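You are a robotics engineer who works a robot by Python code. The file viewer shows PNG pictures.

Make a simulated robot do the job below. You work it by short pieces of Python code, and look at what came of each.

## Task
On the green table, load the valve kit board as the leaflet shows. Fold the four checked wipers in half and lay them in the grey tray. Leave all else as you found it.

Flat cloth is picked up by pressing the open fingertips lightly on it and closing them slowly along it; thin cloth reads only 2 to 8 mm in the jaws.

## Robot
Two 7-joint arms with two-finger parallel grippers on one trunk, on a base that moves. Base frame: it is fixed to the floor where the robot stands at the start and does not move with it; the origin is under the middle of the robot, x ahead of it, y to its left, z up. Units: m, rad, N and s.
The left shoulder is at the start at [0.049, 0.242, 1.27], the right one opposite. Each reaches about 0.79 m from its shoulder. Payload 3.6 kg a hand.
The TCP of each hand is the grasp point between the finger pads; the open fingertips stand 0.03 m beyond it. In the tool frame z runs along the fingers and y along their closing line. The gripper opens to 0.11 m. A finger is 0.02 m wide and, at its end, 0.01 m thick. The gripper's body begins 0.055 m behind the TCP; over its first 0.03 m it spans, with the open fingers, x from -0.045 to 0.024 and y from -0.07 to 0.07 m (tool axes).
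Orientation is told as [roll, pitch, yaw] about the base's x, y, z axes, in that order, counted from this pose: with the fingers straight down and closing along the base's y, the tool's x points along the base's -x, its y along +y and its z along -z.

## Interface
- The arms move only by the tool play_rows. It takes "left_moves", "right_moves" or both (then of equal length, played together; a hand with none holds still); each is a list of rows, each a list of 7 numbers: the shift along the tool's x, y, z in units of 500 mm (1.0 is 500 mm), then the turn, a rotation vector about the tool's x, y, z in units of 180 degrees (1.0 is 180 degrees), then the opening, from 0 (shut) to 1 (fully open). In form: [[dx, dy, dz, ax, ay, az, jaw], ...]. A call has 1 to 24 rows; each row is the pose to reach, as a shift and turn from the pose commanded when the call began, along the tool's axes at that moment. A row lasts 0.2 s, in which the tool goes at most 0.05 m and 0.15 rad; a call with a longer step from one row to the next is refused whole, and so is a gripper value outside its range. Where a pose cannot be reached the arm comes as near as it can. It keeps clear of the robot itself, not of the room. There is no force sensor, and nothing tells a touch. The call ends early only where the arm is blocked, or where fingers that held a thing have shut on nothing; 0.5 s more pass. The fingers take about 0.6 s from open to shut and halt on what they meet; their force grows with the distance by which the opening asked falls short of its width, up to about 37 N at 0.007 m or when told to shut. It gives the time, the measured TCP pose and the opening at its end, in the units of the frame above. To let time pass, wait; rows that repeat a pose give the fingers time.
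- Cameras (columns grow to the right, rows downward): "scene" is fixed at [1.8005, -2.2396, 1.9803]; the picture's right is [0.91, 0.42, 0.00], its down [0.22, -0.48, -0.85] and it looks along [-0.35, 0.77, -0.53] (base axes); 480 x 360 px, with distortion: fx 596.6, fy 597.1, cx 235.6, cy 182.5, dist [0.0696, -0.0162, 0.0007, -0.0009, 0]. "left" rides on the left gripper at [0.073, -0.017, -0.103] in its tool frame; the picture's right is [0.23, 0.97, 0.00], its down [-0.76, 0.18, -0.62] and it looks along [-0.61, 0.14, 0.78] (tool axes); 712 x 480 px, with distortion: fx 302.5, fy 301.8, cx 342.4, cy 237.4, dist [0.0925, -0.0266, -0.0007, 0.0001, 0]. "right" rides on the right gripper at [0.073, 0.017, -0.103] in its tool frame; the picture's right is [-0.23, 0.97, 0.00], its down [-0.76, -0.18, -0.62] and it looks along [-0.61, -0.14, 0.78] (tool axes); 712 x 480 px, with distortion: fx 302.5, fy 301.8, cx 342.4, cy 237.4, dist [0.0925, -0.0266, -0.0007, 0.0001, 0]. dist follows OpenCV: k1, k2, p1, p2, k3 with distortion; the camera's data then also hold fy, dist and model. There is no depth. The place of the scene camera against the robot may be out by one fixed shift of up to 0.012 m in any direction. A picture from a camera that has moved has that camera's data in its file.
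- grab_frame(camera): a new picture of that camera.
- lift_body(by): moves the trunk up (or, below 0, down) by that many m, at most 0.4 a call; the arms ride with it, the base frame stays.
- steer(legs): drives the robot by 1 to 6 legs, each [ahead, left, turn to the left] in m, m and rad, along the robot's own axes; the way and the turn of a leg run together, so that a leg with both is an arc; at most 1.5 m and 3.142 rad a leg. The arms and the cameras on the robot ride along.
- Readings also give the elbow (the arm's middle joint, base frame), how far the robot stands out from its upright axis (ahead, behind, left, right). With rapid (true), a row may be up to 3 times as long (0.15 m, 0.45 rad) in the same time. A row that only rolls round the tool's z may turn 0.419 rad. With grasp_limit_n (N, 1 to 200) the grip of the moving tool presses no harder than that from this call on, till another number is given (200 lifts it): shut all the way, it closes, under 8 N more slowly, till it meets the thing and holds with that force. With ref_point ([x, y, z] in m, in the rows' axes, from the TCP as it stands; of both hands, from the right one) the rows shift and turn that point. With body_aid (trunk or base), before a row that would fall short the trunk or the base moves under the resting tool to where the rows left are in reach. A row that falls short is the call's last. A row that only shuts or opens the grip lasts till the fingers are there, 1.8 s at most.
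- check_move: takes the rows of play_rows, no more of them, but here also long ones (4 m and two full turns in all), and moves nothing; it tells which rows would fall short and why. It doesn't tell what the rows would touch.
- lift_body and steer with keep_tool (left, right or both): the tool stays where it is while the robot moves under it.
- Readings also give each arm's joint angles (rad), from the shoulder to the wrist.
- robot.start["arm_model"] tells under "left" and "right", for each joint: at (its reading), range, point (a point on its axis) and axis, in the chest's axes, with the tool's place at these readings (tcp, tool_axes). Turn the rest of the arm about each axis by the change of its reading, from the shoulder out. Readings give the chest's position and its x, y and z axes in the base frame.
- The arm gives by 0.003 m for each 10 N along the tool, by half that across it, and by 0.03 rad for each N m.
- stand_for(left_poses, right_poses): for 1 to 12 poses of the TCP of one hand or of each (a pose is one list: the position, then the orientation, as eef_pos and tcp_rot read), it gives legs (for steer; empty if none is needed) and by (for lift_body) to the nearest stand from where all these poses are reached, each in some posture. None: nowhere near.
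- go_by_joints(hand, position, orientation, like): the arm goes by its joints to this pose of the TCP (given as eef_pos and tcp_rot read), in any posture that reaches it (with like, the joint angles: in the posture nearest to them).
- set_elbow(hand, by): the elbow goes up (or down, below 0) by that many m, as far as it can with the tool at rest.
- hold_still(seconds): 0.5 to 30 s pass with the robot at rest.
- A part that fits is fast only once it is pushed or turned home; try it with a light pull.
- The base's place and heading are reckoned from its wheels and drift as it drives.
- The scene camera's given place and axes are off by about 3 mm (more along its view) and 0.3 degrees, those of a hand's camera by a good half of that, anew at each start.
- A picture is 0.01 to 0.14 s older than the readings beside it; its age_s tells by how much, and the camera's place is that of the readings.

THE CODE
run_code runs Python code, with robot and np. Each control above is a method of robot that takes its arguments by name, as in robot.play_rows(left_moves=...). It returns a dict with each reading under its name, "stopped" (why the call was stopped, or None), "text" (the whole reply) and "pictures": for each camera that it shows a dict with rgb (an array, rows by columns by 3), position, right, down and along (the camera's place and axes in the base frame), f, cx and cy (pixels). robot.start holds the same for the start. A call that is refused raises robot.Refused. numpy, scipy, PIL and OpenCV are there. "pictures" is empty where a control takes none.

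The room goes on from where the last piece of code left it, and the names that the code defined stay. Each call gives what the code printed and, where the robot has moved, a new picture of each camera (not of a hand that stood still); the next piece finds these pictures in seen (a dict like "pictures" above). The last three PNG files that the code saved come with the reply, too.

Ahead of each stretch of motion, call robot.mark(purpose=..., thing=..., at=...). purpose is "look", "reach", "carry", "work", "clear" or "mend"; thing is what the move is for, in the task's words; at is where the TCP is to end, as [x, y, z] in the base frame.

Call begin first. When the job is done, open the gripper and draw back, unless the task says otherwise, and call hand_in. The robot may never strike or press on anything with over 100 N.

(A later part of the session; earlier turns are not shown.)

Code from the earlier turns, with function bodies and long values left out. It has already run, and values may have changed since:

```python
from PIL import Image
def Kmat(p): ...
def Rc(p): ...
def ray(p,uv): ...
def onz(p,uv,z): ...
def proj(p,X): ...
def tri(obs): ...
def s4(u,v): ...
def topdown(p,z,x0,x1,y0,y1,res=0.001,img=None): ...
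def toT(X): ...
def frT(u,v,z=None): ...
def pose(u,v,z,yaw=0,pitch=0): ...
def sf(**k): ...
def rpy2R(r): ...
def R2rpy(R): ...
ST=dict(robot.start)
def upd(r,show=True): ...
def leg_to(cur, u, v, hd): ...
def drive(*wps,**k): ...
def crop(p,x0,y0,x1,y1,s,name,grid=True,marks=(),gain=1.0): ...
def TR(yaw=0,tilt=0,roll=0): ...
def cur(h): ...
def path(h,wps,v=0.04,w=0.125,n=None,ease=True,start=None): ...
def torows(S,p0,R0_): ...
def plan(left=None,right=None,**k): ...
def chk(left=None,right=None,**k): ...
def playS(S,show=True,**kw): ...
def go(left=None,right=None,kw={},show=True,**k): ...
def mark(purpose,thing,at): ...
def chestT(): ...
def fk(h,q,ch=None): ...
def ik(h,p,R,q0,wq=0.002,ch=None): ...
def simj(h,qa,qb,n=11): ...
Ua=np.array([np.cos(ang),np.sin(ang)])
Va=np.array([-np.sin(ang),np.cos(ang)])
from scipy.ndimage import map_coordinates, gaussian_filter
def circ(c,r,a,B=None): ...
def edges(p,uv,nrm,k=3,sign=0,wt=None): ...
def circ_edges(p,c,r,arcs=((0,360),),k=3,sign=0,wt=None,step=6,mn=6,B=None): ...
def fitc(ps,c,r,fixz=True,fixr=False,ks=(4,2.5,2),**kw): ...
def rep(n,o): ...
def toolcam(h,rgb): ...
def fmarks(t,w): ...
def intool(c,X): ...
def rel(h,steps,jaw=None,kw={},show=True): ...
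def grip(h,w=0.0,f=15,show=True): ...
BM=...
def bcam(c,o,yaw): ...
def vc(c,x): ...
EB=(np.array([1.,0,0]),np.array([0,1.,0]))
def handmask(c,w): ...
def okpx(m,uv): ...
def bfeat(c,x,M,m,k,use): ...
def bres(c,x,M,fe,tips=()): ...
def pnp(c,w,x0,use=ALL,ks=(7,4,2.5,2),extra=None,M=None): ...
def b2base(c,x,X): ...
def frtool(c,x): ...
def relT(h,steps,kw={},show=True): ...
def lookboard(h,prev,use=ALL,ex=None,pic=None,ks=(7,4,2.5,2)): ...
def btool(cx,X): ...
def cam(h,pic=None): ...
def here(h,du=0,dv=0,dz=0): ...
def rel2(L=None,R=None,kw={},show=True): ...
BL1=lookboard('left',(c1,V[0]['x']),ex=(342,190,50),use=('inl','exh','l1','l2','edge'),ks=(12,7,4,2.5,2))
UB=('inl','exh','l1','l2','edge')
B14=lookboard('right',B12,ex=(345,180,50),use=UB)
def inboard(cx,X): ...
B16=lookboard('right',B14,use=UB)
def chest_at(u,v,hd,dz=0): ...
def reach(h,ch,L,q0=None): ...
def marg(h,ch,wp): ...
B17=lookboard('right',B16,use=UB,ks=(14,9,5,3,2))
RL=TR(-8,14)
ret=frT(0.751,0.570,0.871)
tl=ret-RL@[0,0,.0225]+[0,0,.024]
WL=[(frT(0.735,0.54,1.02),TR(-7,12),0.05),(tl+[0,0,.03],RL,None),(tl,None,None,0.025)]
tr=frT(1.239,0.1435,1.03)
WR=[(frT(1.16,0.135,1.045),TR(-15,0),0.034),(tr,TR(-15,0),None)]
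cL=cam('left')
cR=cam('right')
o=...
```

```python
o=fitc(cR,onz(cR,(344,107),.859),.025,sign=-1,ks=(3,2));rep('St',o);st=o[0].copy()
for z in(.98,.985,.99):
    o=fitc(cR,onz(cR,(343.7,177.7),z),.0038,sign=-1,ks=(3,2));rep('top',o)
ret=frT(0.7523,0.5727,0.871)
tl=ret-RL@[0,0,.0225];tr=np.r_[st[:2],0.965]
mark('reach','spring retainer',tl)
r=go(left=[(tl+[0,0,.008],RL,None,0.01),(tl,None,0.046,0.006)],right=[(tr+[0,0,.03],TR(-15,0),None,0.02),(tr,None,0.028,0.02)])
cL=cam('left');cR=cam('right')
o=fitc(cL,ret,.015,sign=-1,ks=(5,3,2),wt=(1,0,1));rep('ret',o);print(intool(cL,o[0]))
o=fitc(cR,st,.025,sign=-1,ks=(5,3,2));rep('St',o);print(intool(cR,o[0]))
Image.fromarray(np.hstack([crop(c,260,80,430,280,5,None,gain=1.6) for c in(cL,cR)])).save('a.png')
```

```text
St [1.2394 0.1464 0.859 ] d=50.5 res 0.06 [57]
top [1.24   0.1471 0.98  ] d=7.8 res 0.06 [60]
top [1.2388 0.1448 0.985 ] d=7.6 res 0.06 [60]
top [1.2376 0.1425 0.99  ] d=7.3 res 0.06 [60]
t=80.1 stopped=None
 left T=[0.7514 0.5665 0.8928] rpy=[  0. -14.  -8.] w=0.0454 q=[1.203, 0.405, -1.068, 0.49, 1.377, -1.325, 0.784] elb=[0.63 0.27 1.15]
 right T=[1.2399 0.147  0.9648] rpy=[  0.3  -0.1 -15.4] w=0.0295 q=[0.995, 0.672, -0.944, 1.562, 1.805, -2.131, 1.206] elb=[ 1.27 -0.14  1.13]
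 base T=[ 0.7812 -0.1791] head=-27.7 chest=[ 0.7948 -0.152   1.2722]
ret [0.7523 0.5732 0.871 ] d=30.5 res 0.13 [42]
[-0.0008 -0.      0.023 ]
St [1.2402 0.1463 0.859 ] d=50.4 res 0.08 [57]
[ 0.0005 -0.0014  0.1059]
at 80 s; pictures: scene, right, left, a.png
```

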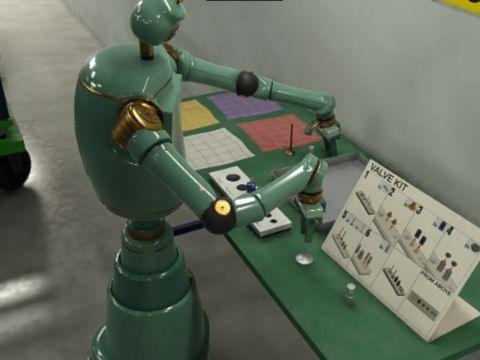

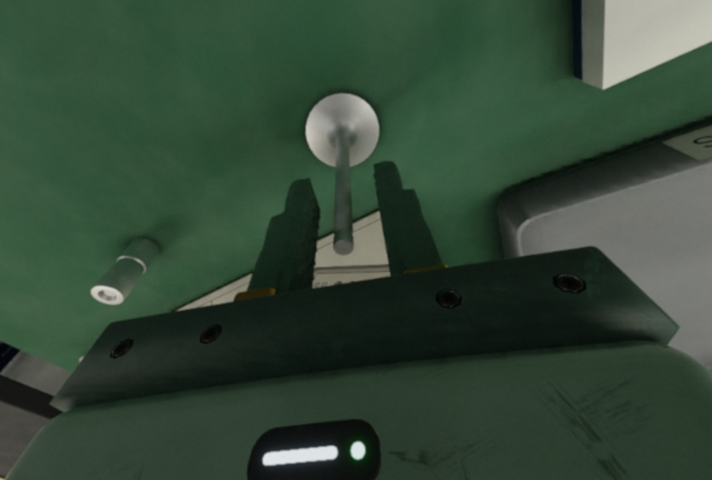

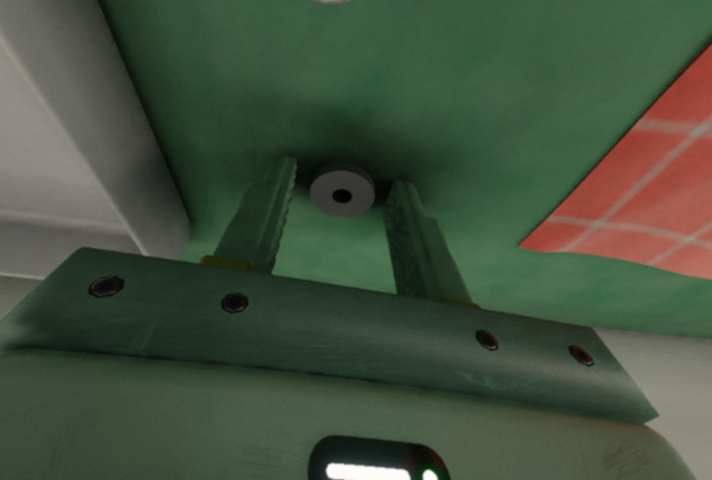

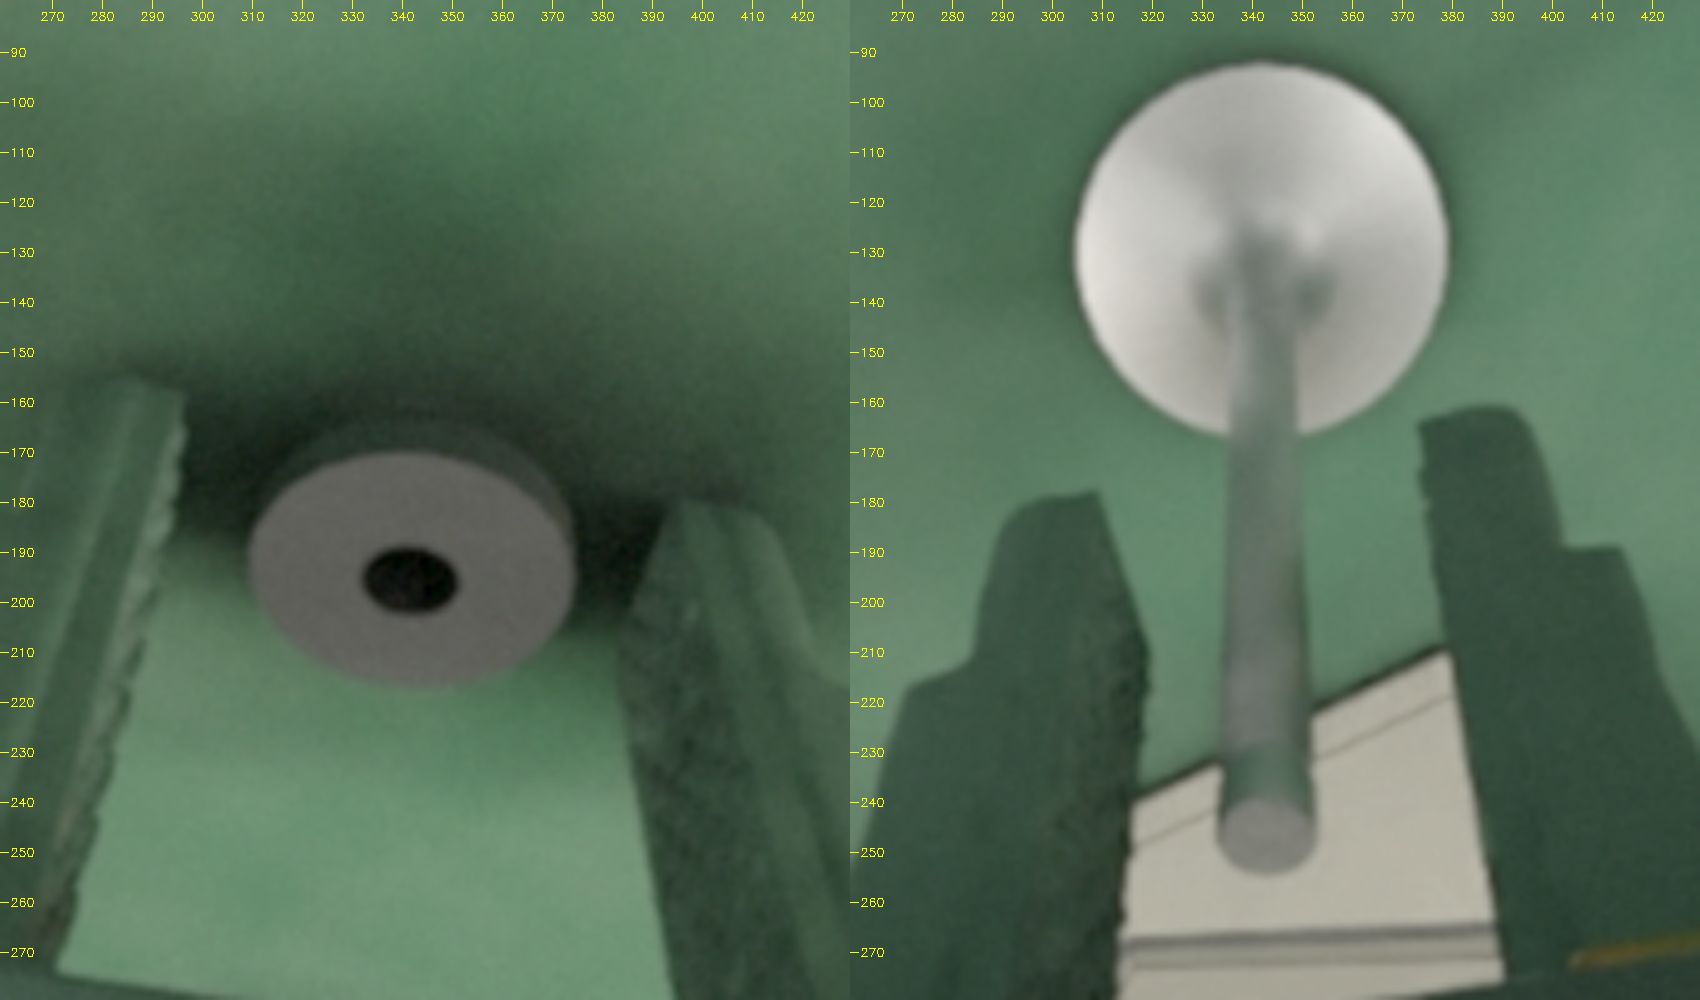

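```python
r=rel2(L=[(-.0005,0,0,0)],R=[(0,-.001,0,0)],kw=dict(grasp_limit_n=15))
cLg=cam('left');cRg=cam('right')
o=fitc(cLg,o[0] if 0 else frtool(cLg,(0,0,.023)),.0152,sign=-1,ks=(5,3,2),wt=(1,0,1),arcs=((30,150),(210,330)));rep('ret',o)
o=fitc(cLg,o[0],.0045,sign=1,ks=(3,2));retT=intool(cLg,o[0]);print(retT,o[1]);retN=cLg['R'].T@[0,0,1]
o=fitc(cRg,st,.025,sign=-1,ks=(5,3,2),arcs=((-180,10),));stT=intool(cRg,o[0]);print(stT,o[1])
if ST['left_gripper_width']>.025 and ST['right_gripper_width']>.004:
    RL2=TR(-35,14);tl=frT(0.918,0.1425,0.980)-RL2@retT
    WL=[(here('left',0,-.003,.05),RL,None,0.025),(frT(0.79,0.47,1.03),TR(-14,14),None),(frT(0.89,0.2,1.025),TR(-32,14),None),(tl,RL2,None,0.025)]
    WR=[(here('right',dz=.04),TR(-15,0),None),(frT(1.19,0.10,1.03),TR(-5,0),None)]
    r=chk(left=WL,right=WR)
    mark('carry','spring retainer',tl-[0,0,.033])
    r=go(left=WL,right=WR)
    BL3=lookboard('left',BL1,ex=(342,180,50),use=UB,ks=(12,7,4,2.5,2));c=BL3[0]
    print('retainer in board',inboard(BL3,frtool(c,retT)),'normal',inboard(BL3,frtool(c,retT+retN))-inboard(BL3,frtool(c,retT)))
    crop(c,250,90,450,250,7,'a.png',gain=1.6,marks=[proj(c,circ(frtool(c,retT),.0152,np.arange(0,360,10))),proj(c,b2base(*BL3,(0,0,BM['hp'])))])
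```

```text
t=81.5 stopped=None
 left T=[0.7518 0.5671 0.8931] rpy=[  0.1 -13.8  -8. ] w=0.0288 q=[1.208, 0.394, -1.066, 0.466, 1.377, -1.323, 0.773] elb=[0.63 0.27 1.16]
 right T=[1.2407 0.1462 0.9652] rpy=[  0.3   0.1 -15.4] w=0.0079 q=[0.997, 0.674, -0.946, 1.562, 1.808, -2.133, 1.206] elb=[ 1.27 -0.14  1.13]
 base T=[ 0.7812 -0.1791] head=-27.7 chest=[ 0.7947 -0.1521  1.2723]
ret [0.7527 0.5726 0.8708] d=30.8 res 0.12 [20]
[ 0.0002 -0.      0.0229] 0.004548697013151363
[ 0.     -0.0003  0.1062] 0.025301250307830092
17 rows: every row is in reach
t=85.4 stopped=None
 left T=[0.9134 0.1376 1.0011] rpy=[  0.1 -14.1 -35.2] w=0.0288 q=[1.269, 0.351, -1.522, 2.175, 1.716, -2.136, 2.367] elb=[0.65 0.26 1.16]
 right T=[1.1896 0.0999 1.0305] rpy=[-0.2  0.  -4.9] w=0.0072 q=[1.098, 0.803, -1.018, 1.93, 2.091, -2.295, 1.419] elb=[ 1.3  -0.16  1.16]
 base T=[ 0.7812 -0.1791] head=-27.7 chest=[ 0.795  -0.1517  1.2713]
board at [0.9179 0.1448 0.8844] yaw -0.05 up [0.0068 0.0024] res 0.08 [('exh', 36), ('l1', 36), ('l2', 36), ('yf', 16), ('yb', 23), ('xr', 15)]
retainer in board [-0.0018 -0.0031  0.0945] normal [-0.0085 -0.0055  0.9999]
at 85 s; pictures: scene, right, left, a.png
```

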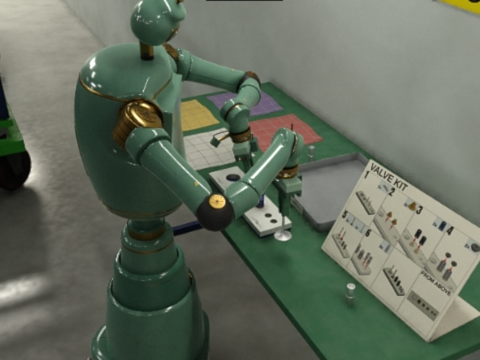

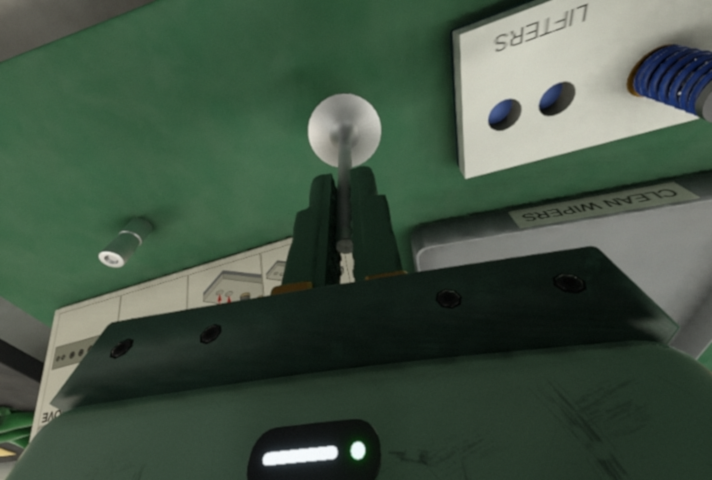

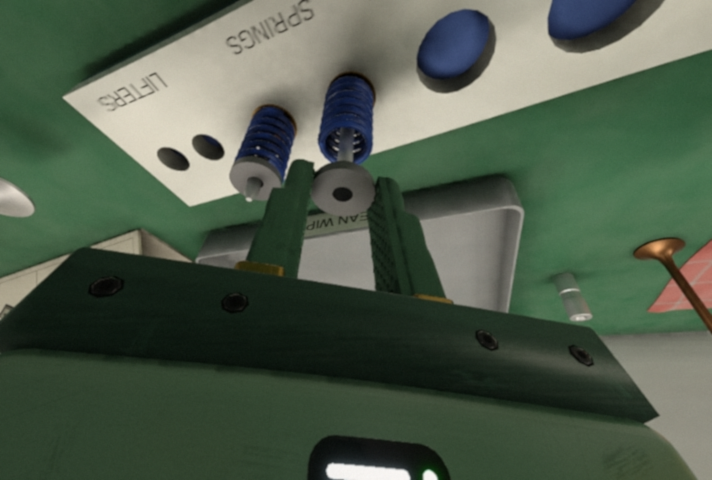

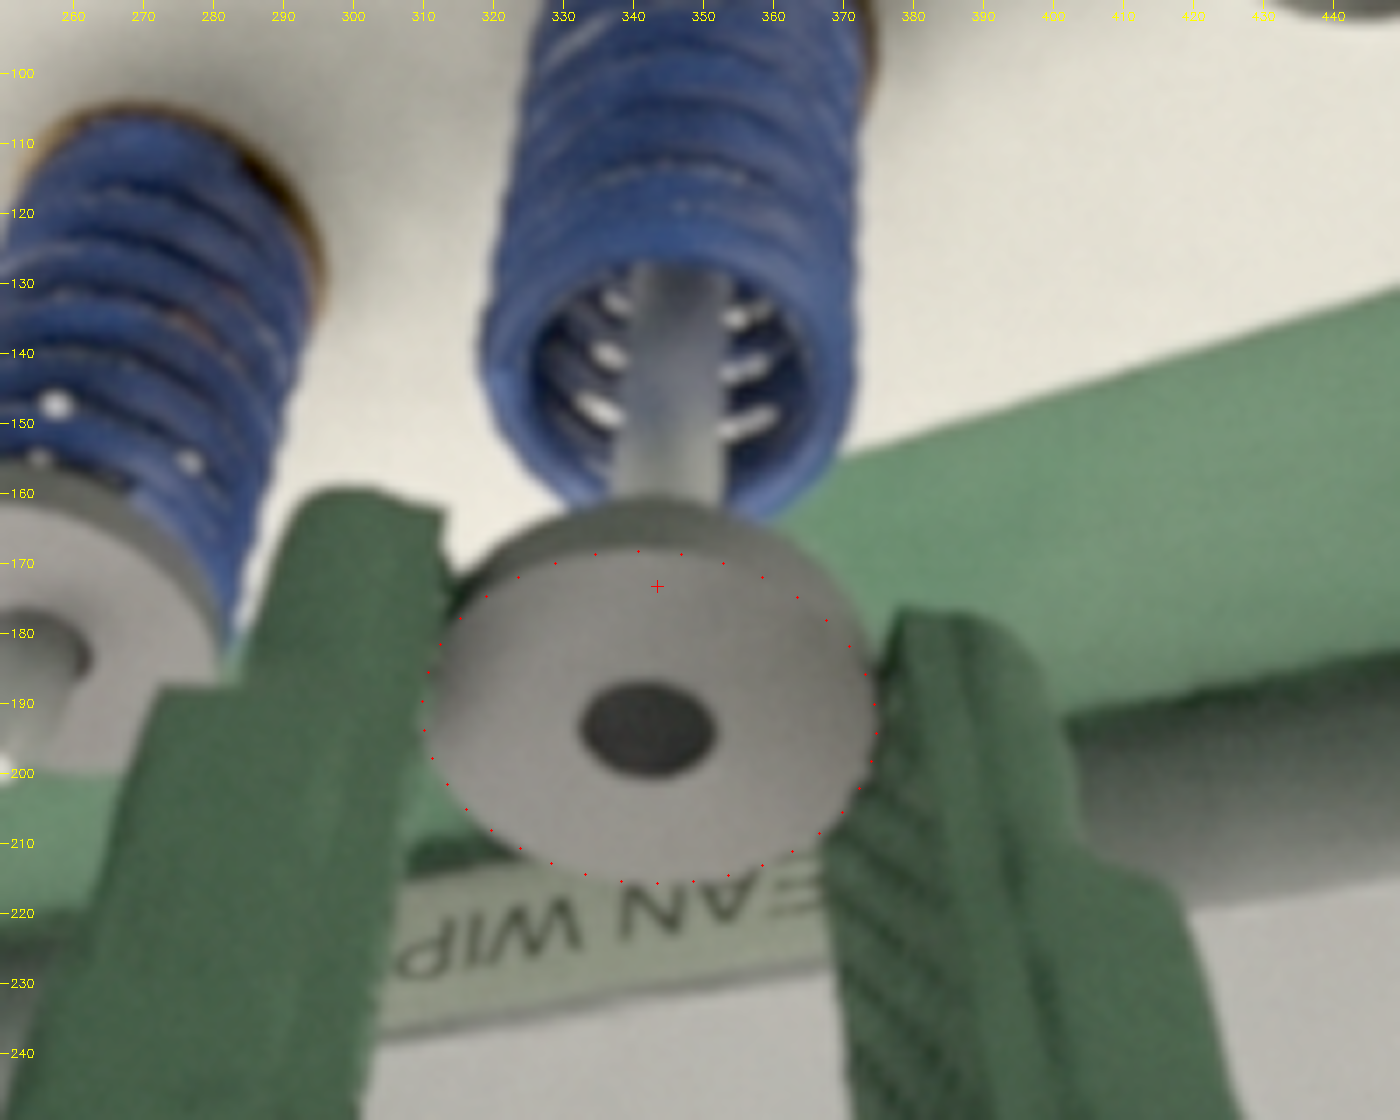

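```python
vs=[vc(*cx) for cx in(B16,B17,BL3)]
def fitcB(vs,c,r,**kw):
    global Ua,Va
    a,b=Ua,Va;Ua,Va=np.array([1.,0]),np.array([0,1.])
    try: return fitc(vs,c,r,**kw)
    finally: Ua,Va=a,b
o=fitcB(vs,np.array([BM['P2'],0,.061]),.0152,sign=0,ks=(2,1.5,1.5),fixz=False);print(o[0]-[BM['P2'],0,0],o[1]*2000,o[2])
for v_ in vs:
    o2=fitcB(v_,o[0],.0152,sign=0,ks=(1.5,1.5));print(o2[0]-[BM['P2'],0,0],o2[1]*2000,o2[2])
c=BL3[0];vB=vc(*BL3)
for z in(.0935,.0945,.0955,.0965):
    p0=onz(vB,proj(c,frtool(c,retT)),z)
    o3=fitcB(vB,p0,.0152,sign=0,ks=(1.5,1.5),arcs=((-5,115),(175,295)));o4=fitcB(vB,p0,.0045,sign=1,ks=(2,1.5));print(z,o3[0],o3[1]*2000,o3[2],o4[0],o4[1]*2000)
```

```text
[0.0001 0.0005 0.0603] 30.63040345802104 0.16651118401366116
[0.0002 0.0004 0.0603] 30.682580196490445 0.12337956796209025
[0.     0.0006 0.0603] 30.741310713025214 0.1578195816473236
[0.0001 0.0007 0.0603] 30.720948532581158 0.1307975705159746
0.0935 [-0.0013 -0.0022  0.0935] 31.05072051194301 0.14860486696894404 [-0.0013 -0.0022  0.0935] 9.298210139389417
0.0945 [-0.0018 -0.0031  0.0945] 30.787710022926333 0.14642374432431687 [-0.0017 -0.0031  0.0945] 9.208736152103942
0.0955 [-0.0022 -0.0039  0.0955] 30.503761117343082 0.1710872653905391 [-0.0022 -0.004   0.0955] 9.11895011071075
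0.0965 [-0.0026 -0.0048  0.0965] 30.207577868133406 0.1697196818201274 [-0.0026 -0.0049  0.0965] 9.02907642283151
at 85 s; pictures: none, as the robot has not moved
```

```python
def bvec(cx,d): return btool(cx,d)-btool(cx,(0,0,0))
dx,dy=.0019,.0033
steps=[tuple(bvec(BL3,(dx*a,dy*a,-z))) for a,z in((.7,0),(1,.002),(1,.006),(1,.010),(1,.015),(1,.022),(1,.028),(1,.031))]
r=relT('left',steps)
BL4=lookboard('left',BL3,ex=(342,180,50),use=UB);c=BL4[0]
print('retainer in board',inboard(BL4,frtool(c,retT)))
crop(c,230,90,430,250,7,'a.png',gain=1.6,marks=[proj(c,circ(frtool(c,retT),.0152,np.arange(0,360,10))),proj(c,b2base(*BL4,(0,0,BM['hp'])))])
```

```text
t=87.3 stopped=None
 left T=[0.9154 0.1402 0.9728] rpy=[ -0.2 -14.1 -35.2] w=0.0288 q=[1.171, 0.361, -1.518, 2.131, 1.593, -2.103, 2.286] elb=[0.64 0.25 1.13]
 right T=[1.19   0.0997 1.0298] rpy=[-0.1  0.1 -4.9] w=0.0072 q=[1.093, 0.801, -1.016, 1.925, 2.086, -2.292, 1.412] elb=[ 1.3  -0.16  1.16]
 base T=[ 0.7812 -0.1791] head=-27.7 chest=[ 0.7949 -0.1527  1.2723]
board at [0.918  0.1446 0.8849] yaw -0.11 up [0.0071 0.0025] res 0.11 [('inl', 17), ('exh', 36), ('l1', 36), ('l2', 36), ('yf', 17), ('yb', 21), ('xr', 15)]
retainer in board [ 0.0003 -0.0002  0.0659]
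at 87 s; pictures: scene, left, a.png
```

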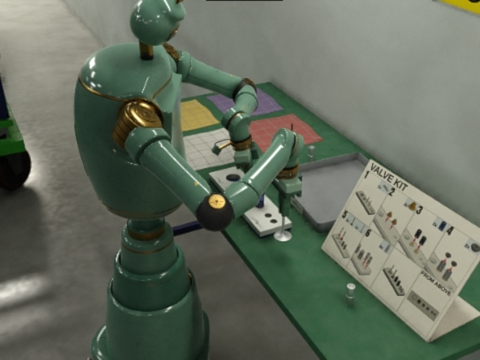

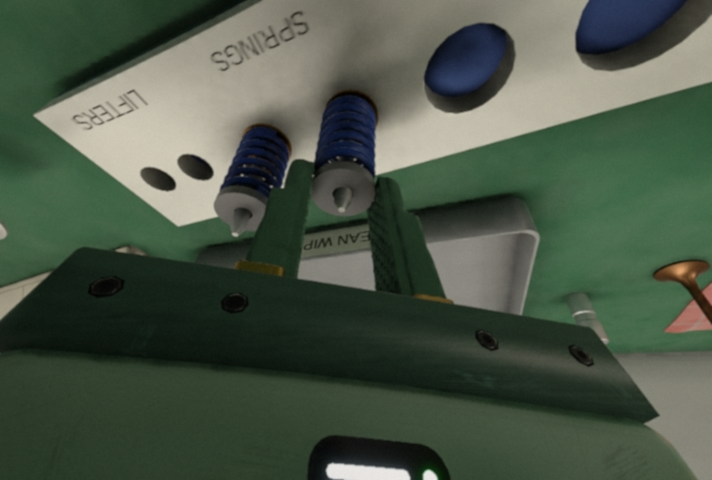

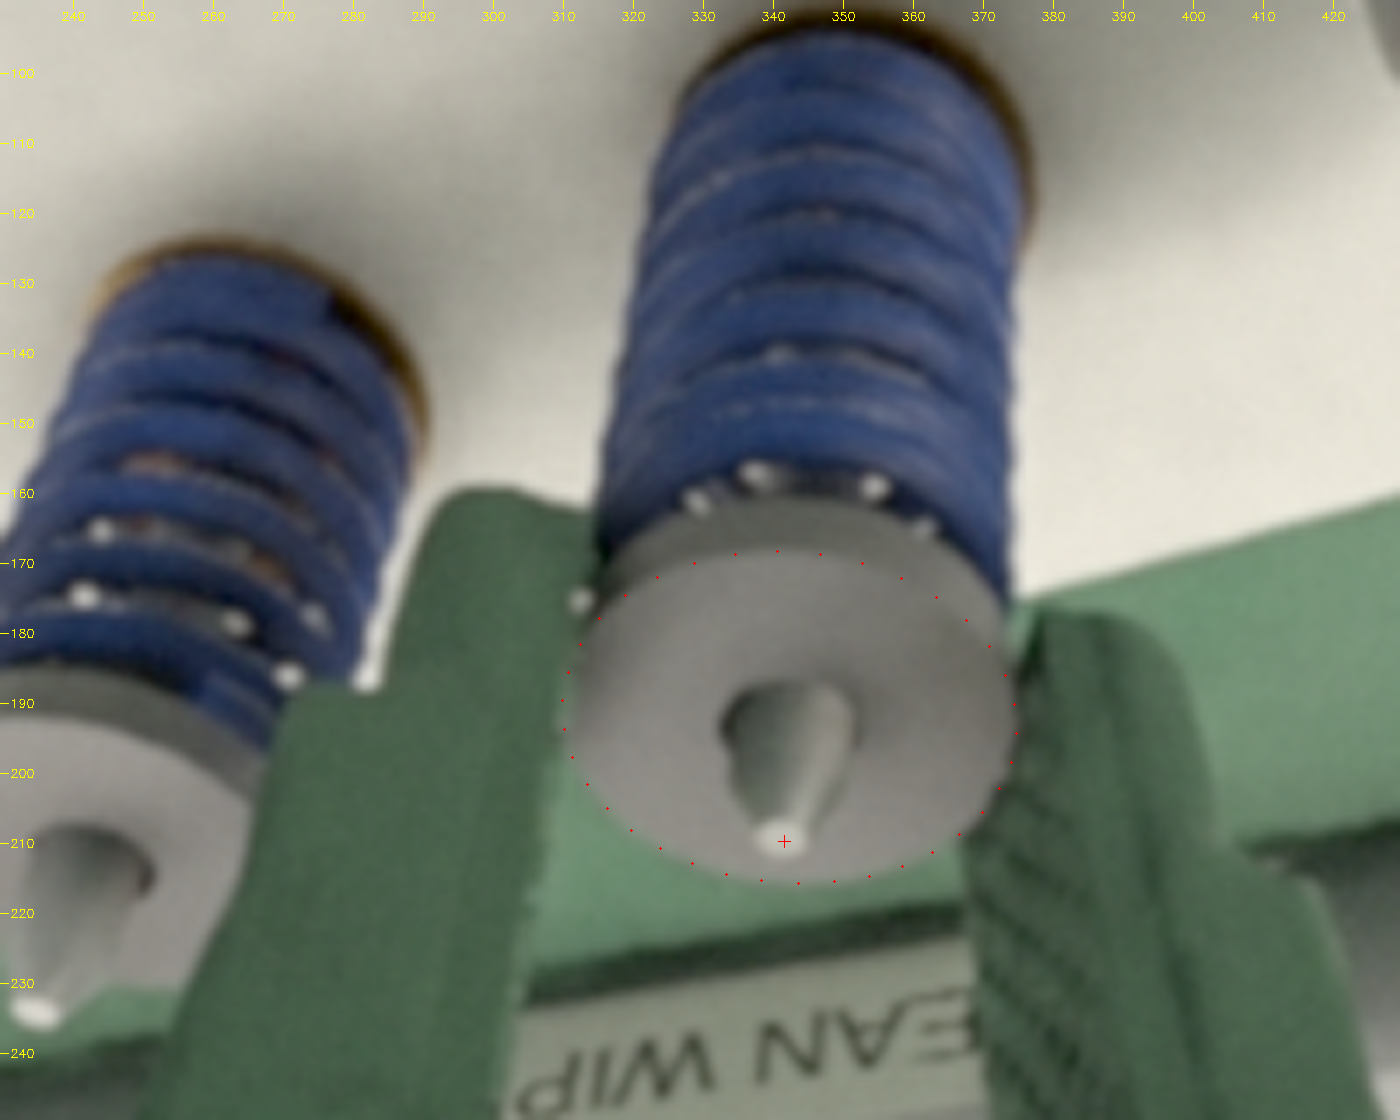

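```python
mark('clear','spring retainer',here('left',dz=.06))
d=bvec(BL4,(0,0,-.002));r=relT('left',[tuple(d),tuple(d)+(0.042,)],show=False)
tl=frT(0.6784,0.4376,1.03);tr=frT(0.7865,0.1455,1.003)
WL=[(here('left',-.002,-.002,.04),RL2,None,0.02),(frT(0.86,0.25,1.06),TR(-25,8),0.036),(frT(0.70,0.41,1.055),TR(-10,0),None),(tl,TR(-8,0),0.034,0.012)]
WR=[(frT(1.14,0.125,1.085),TR(2,0),None,0.02),(frT(0.98,0.145,1.095),TR(15,0),None),(frT(0.82,0.147,1.085),TR(28,0),None),(tr+[0,0,.03],TR(30,0),None,0.03),(tr,None,None,0.02)]
r=chk(left=WL,right=WR)
S=plan(WL,WR)
for a,b in zip(S['left'],S['right']): print(toT(a[0]).round(3),toT(b[0]).round(3),round(np.linalg.norm(a[0]-b[0]),3))
```

```text
17 rows: every row is in reach
[0.915 0.14  0.979] [1.189 0.104 1.041] 0.283
[0.914 0.139 0.997] [1.181 0.11  1.058] 0.275
[0.912 0.141 1.014] [1.167 0.116 1.072] 0.263
[0.901 0.165 1.033] [1.149 0.122 1.082] 0.256
[0.885 0.203 1.05 ] [1.128 0.128 1.087] 0.257
[0.866 0.241 1.059] [1.094 0.134 1.091] 0.254
[0.845 0.27  1.06 ] [1.051 0.14  1.093] 0.246
[0.817 0.301 1.06 ] [1.007 0.144 1.095] 0.249
[0.786 0.331 1.059] [0.966 0.145 1.095] 0.262
[0.754 0.36  1.058] [0.923 0.146 1.094] 0.275
[0.726 0.385 1.057] [0.879 0.147 1.092] 0.285
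[0.706 0.403 1.056] [0.841 0.147 1.088] 0.292
[0.696 0.415 1.054] [0.815 0.147 1.083] 0.295
[0.688 0.425 1.049] [0.795 0.146 1.059] 0.299
[0.682 0.433 1.042] [0.786 0.145 1.031] 0.306
[0.679 0.437 1.034] [0.786 0.145 1.011] 0.312
[0.678 0.438 1.03 ] [0.786 0.145 1.003] 0.313
at 88 s; pictures: scene, left
```

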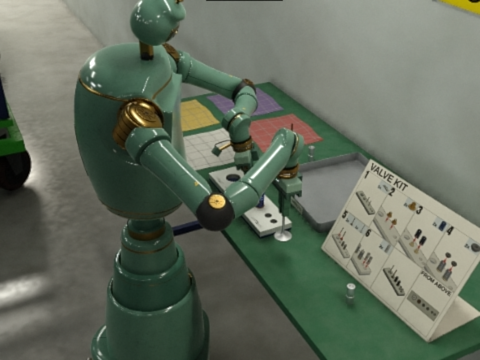

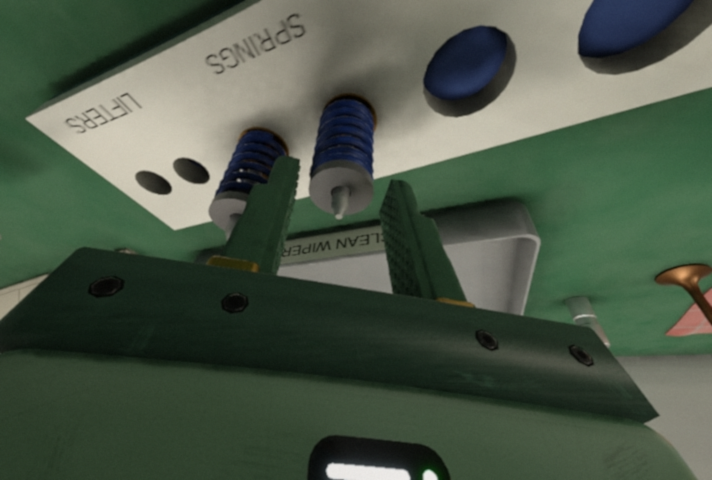

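```python
mark('carry','inlet valve',tr-[0,0,.03])
r=playS(S)
B18=lookboard('right',B17,ex=(345,130,46),use=UB,ks=(12,7,4,2.5,2));c=B18[0];vB=vc(*B18)
print('valve head in board',inboard(B18,frtool(c,stT))-[BM['inl'],0,0])
hb=inboard(B18,frtool(c,stT))
for dz in(-.002,0,.002):
    o=fitcB(vB,onz(vB,proj(c,frtool(c,stT)),hb[2]+dz),.0252,sign=0,ks=(3,2),arcs=((-160,50),));print(o[0]-[BM['inl'],0,0],o[1]*2000,o[2])
crop(c,250,60,450,220,7,'a.png',gain=1.2,marks=[o[3][0],proj(vB,circ((BM['inl'],0,0),BM['rinl'],np.arange(0,360,10),EB))])
cL=cam('left')
o=fitc(cL,frT(0.6784,0.4376,.861),.0195,sign=-1,ks=(5,3,2),wt=(1,-.5,0));rep('Cu',o);cu=o[0].copy()
crop(cL,260,70,430,240,6,'b.png',gain=1.5,marks=[o[3][0],proj(cL,np.r_[cu[:2],.983])])
```

```text
t=91.9 stopped=None
 left T=[0.6786 0.4367 1.0316] rpy=[ 0.  -0.1 -8.1] w=0.0356 q=[1.237, 0.998, -1.124, 1.555, 2.026, -2.032, 1.52] elb=[0.45 0.25 1.2 ]
 right T=[0.7857 0.1448 1.0031] rpy=[ 0.1 -0.1 30.3] w=0.0072 q=[1.164, -0.25, -1.429, 1.593, 1.925, -2.293, 1.569] elb=[1.05 0.03 1.14]
 base T=[ 0.7812 -0.1791] head=-27.7 chest=[ 0.7946 -0.1518  1.2717]
board at [0.9227 0.1397 0.8813] yaw -1.13 up [0.0015 0.0055] res 0.07 [('exh', 36), ('yf', 8), ('yb', 20), ('xl', 12)]
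valve head in board [-0.0022  0.0023  0.0156]
[-0.0026  0.0026  0.0136] 50.60889868999947 0.15784713339303008
[-0.0024  0.0019  0.0156] 50.129698823485036 0.1582159374703082
[-0.0022  0.0012  0.0176] 49.65158729677816 0.1581207779870984
Cu [0.6784 0.438  0.861 ] d=40.4 res 0.06 [49]
at 92 s; pictures: scene, right, left, a.png, b.png
```

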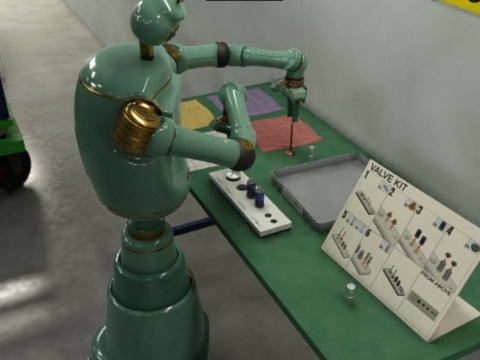

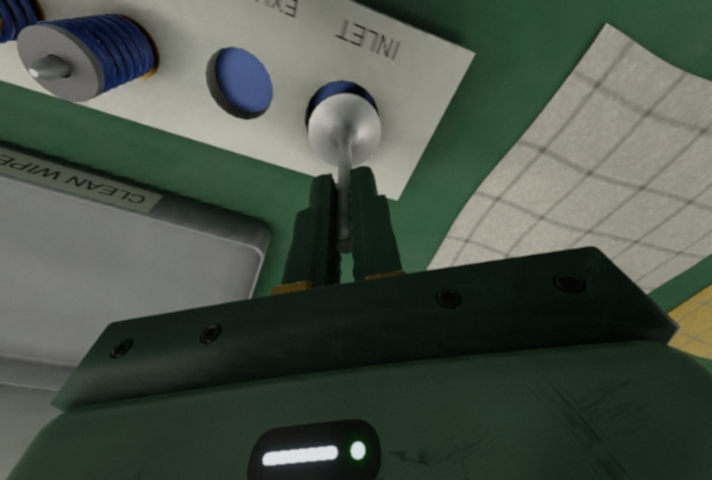

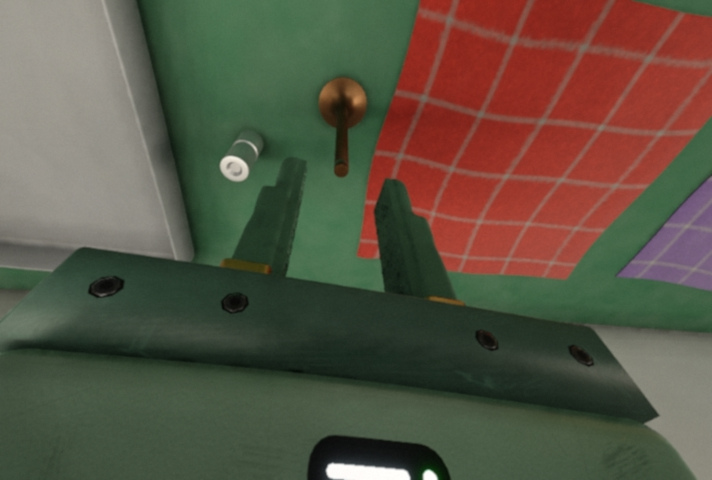

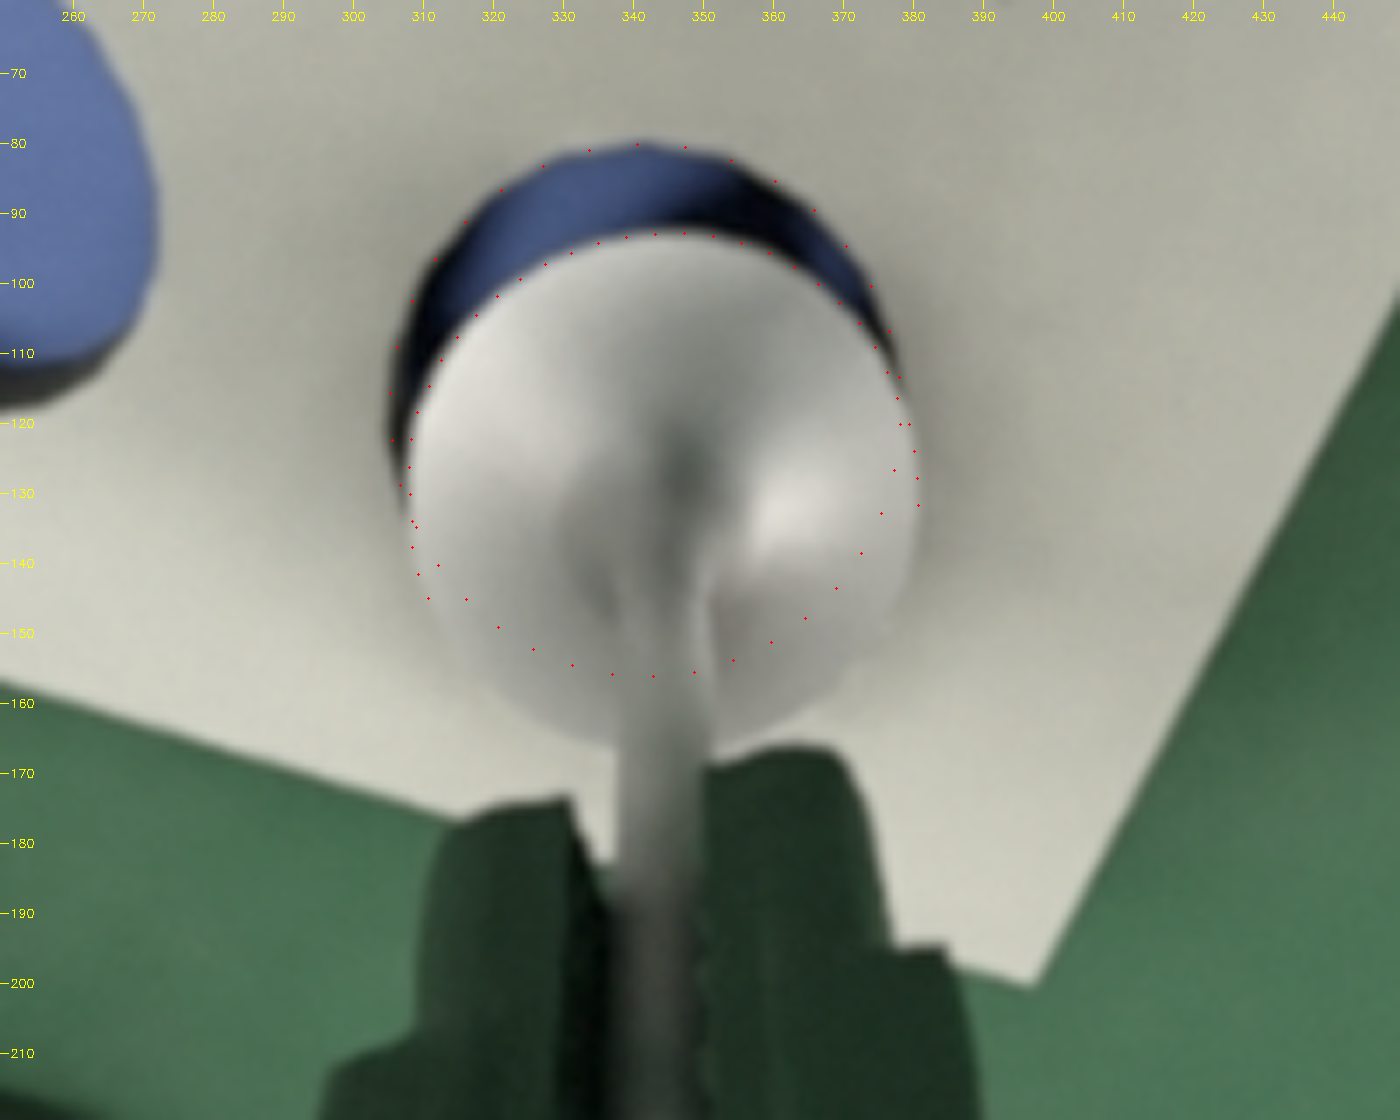

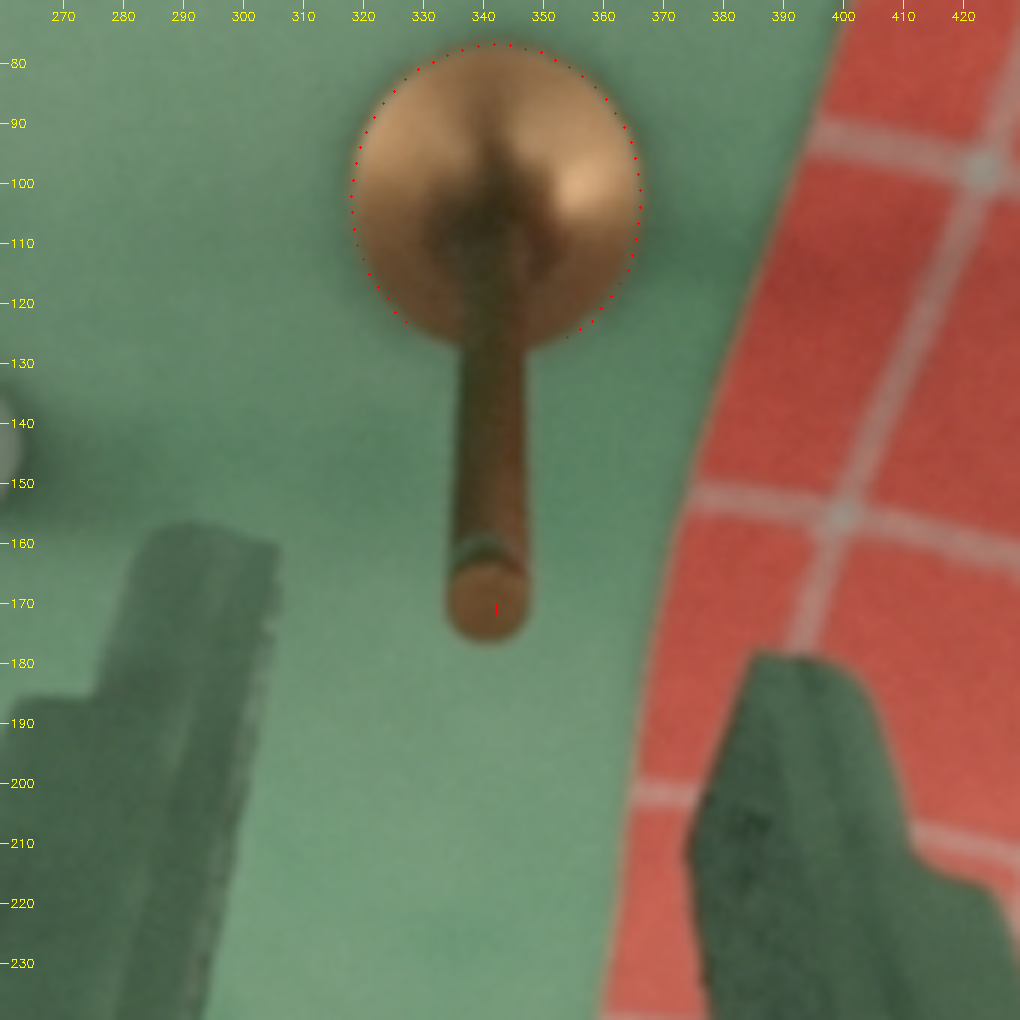

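```python
best=[]
for cx,n,rr,arc in((B18,'exh',BM['rexh'],(70,170)),(B14,'inl',BM['rinl'],(110,200)),(BL1,'l2',BM['rl'],(0,80))):
    v_=vc(*cx);rs=[]
    for dpt in np.arange(.008,.024,.0005):
        a=np.arange(*arc,5);uv=proj(v_,circ((BM[n],0,-dpt),rr,a,EB));uv2=proj(v_,circ((BM[n],0,-dpt+.001),rr,a,EB));uv1=proj(v_,circ((BM[n],0,-dpt-.001),rr,a,EB))
        img=cx[0]['rgb'].astype(float);g=img[...,2]-img[...,0]
        rs.append(((map_coordinates(g,uv1.T[::-1],order=1)-map_coordinates(g,uv2.T[::-1],order=1)).mean(),dpt))
    print(n,max(rs));best.append(max(rs)[1])
```

```text
exh (np.float64(8.287318766553662), np.float64(0.016000000000000007))
inl (np.float64(22.839765665799476), np.float64(0.01750000000000001))
l2 (np.float64(14.234665862590584), np.float64(0.01750000000000001))
at 92 s; pictures: none, as the robot has not moved
```

```python
dx,dy=.0024,-.0021
R_=[tuple(bvec(B18,(dx*a,dy*a,-z))) for a,z in((.7,.001),(1,.004),(1,.008),(1,.012),(1,.017),(1,.022),(1,.026),(1,.0285))]
dl=cL['R'].T@(np.r_[cu[:2],0.967]-cL['tcp']);dl[1]-=.0003
L_=[(dl[0],dl[1],dl[2]*a,w) for a,w in((.08,.034),(.24,.034),(.42,.034),(.6,.03),(.76,.03),(.9,.03),(.98,.03),(1,.03))]
r=rel2(L=L_,R=R_)
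B19=lookboard('right',B18,ex=(345,130,46),use=UB);c=B19[0];vB=vc(*B19)
print('valve head in board',inboard(B19,frtool(c,stT))-[BM['inl'],0,0])
cL=cam('left')
o=fitc(cL,cu,.02,sign=-1,ks=(5,3,2),wt=(1,-.5,0));rep('Cu',o);print(intool(cL,o[0]))
crop(c,250,60,450,220,6,'a.png',gain=1.2,marks=[proj(c,circ(frtool(c,stT),.0252,np.arange(0,360,10)))])
```

```text
t=93.9 stopped=None
 left T=[0.6786 0.4384 0.9671] rpy=[ 0.1  0.  -8.1] w=0.0317 q=[1.103, 0.956, -1.115, 1.484, 1.857, -1.862, 1.398] elb=[0.46 0.25 1.18]
 right T=[0.7878 0.1423 0.977 ] rpy=[ 0.3  0.1 30.3] w=0.0072 q=[1.082, -0.236, -1.44, 1.578, 1.833, -2.278, 1.517] elb=[1.05 0.02 1.11]
 base T=[ 0.7812 -0.1791] head=-27.7 chest=[ 0.7945 -0.1522  1.2722]
board at [0.9226 0.1397 0.8818] yaw -1.11 up [-0.0006  0.0098] res 0.09 [('exh', 36), ('yf', 9), ('yb', 14), ('xl', 12)]
valve head in board [-0.     -0.0003 -0.0109]
Cu [0.6786 0.4383 0.861 ] d=40.5 res 0.09 [46]
[ 0.0004 -0.0002  0.1063]
at 94 s; pictures: scene, right, left, a.png
```

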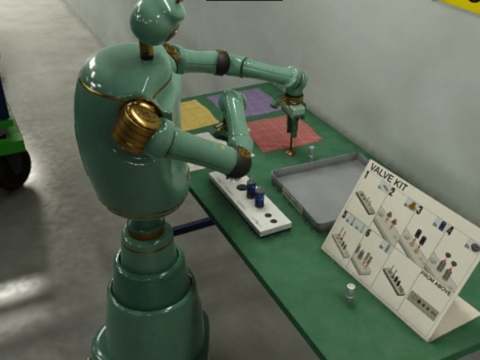

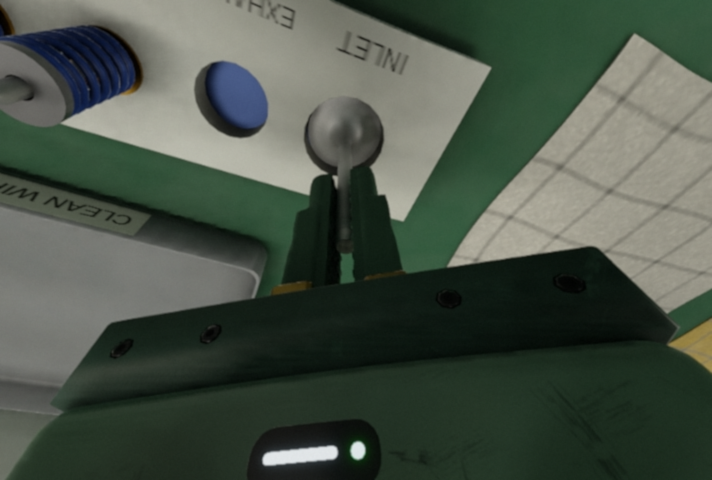

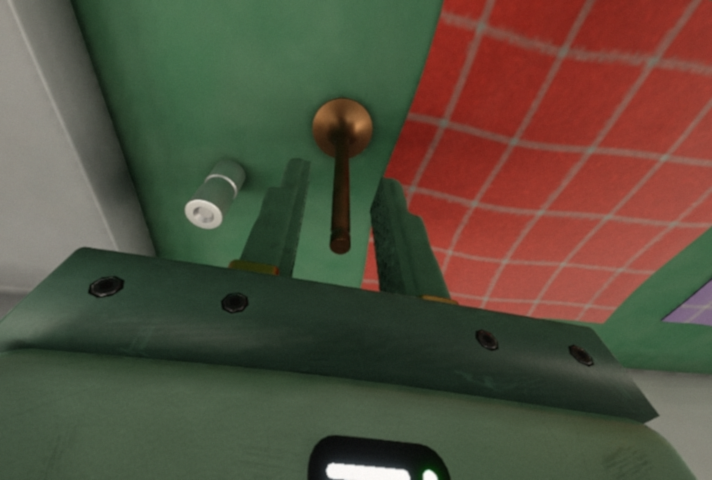

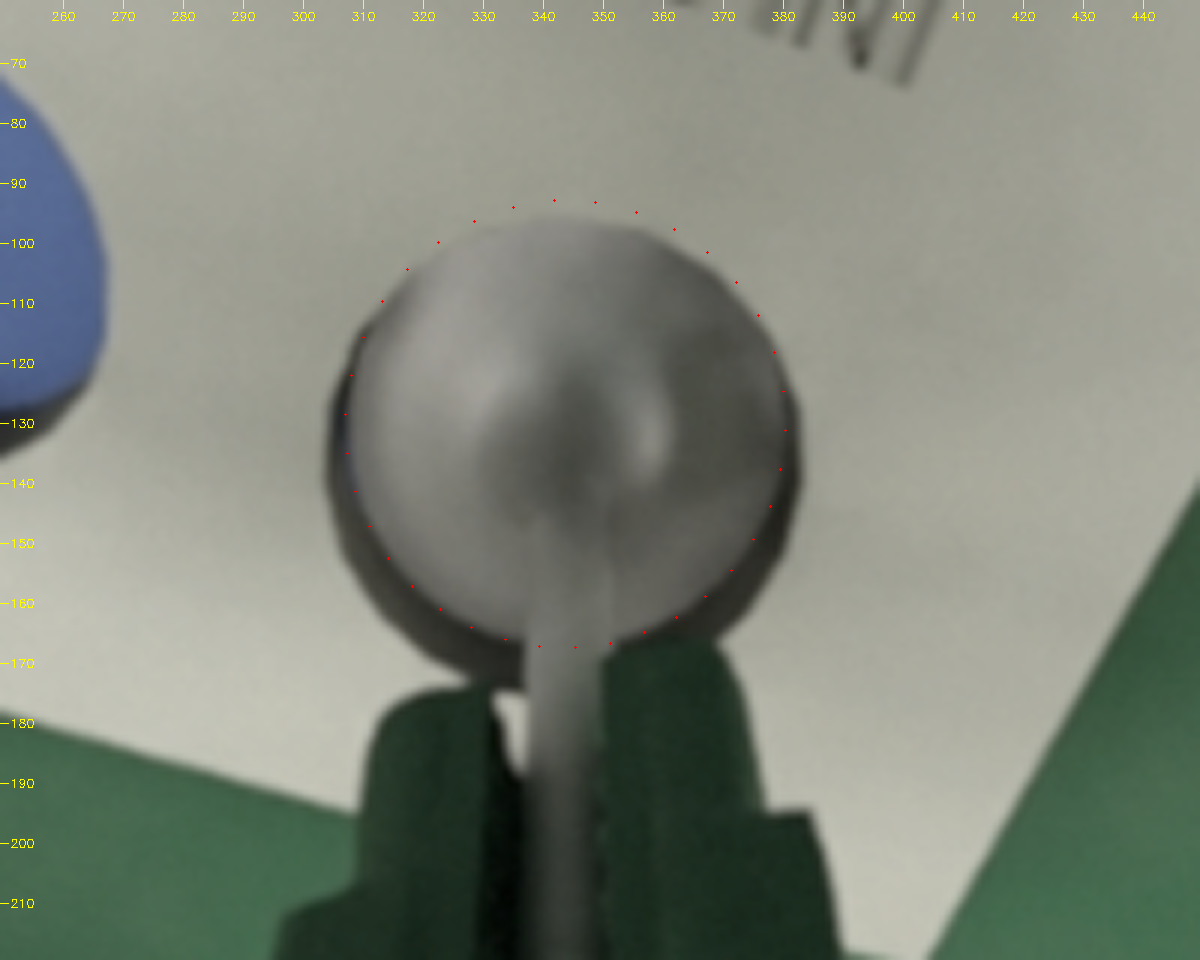

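```python
o=fitc(cRg,onz(cRg,(107,295),.911),.011,sign=-1,ks=(4,3,2));rep('lifterB',o);lb=o[0].copy()
o=fitc(cL,onz(cL,(203,213),.912),.011,sign=-1,ks=(4,3,2),wt=(1,0,1));rep('lifterA',o);la=o[0].copy()
mark('reach','exhaust valve',cur('left')[0])
r=rel2(L=[(0,-.0002,0,.02),(0,-.0002,0,0),(0,-.0002,0,0)],R=[(0,0,.0025),(0,0,.0025),(0,0,.0025,.03)],kw=dict(grasp_limit_n=15))
cLg=cam('left')
o=fitc(cLg,cu,.02,sign=-1,ks=(5,3,2),wt=(1,-.5,0),arcs=((-190,10),));cuT=intool(cLg,o[0]);print(cuT,o[1])
RB=TR(-35,12);tr=lb-RB@[0,0,.008]+[0,0,.04];tl=frT(0.8537,0.1446,1.006)
WR=[(here('right',dz=.06),TR(30,0),None,0.03),(frT(0.9,0.14,1.06),TR(20,0),0.04),(frT(1.15,0.13,1.04),TR(-10,4),0.045),(frT(1.40,0.145,0.99),TR(-32,11),None),(tr,RB,None,0.025)]
WL=[(here('left',dz=.055),TR(-8,0),None,0.015),(frT(0.76,0.33,1.035),TR(-18,0),None,0.03),(frT(0.845,0.18,1.03),TR(-29,0),None),(tl+[0,0,.012],TR(-30,0),None,0.025),(tl,None,None,0.015)]
r=chk(left=WL,right=WR+[(tr-[0,0,.042],None,None)])
S=plan(WL,WR)
print(min(np.linalg.norm(a[0]-b[0]) for a,b in zip(S['left'],S['right'])))
```

```text
lifterB [1.4432 0.1548 0.911 ] d=21.2 res 0.11 [60]
lifterA [0.7603 0.4794 0.912 ] d=21.5 res 0.11 [60]
t=96.0 stopped=None
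 left T=[0.6791 0.4381 0.9667] rpy=[ 0.1  0.1 -8.1] w=0.0072 q=[1.103, 0.955, -1.117, 1.485, 1.859, -1.864, 1.4] elb=[0.46 0.25 1.18]
 right T=[0.7884 0.1422 0.9715] rpy=[-0.2 -0.2 30.3] w=0.0302 q=[1.072, -0.232, -1.447, 1.578, 1.808, -2.271, 1.51] elb=[1.05 0.02 1.11]
 base T=[ 0.7812 -0.1791] head=-27.7 chest=[ 0.7945 -0.152   1.272 ]
[-0.0003  0.0001  0.1059] 0.02028211331266912
23 rows: every row is in reach
0.31586408270106725
at 96 s; pictures: scene, right, left
```

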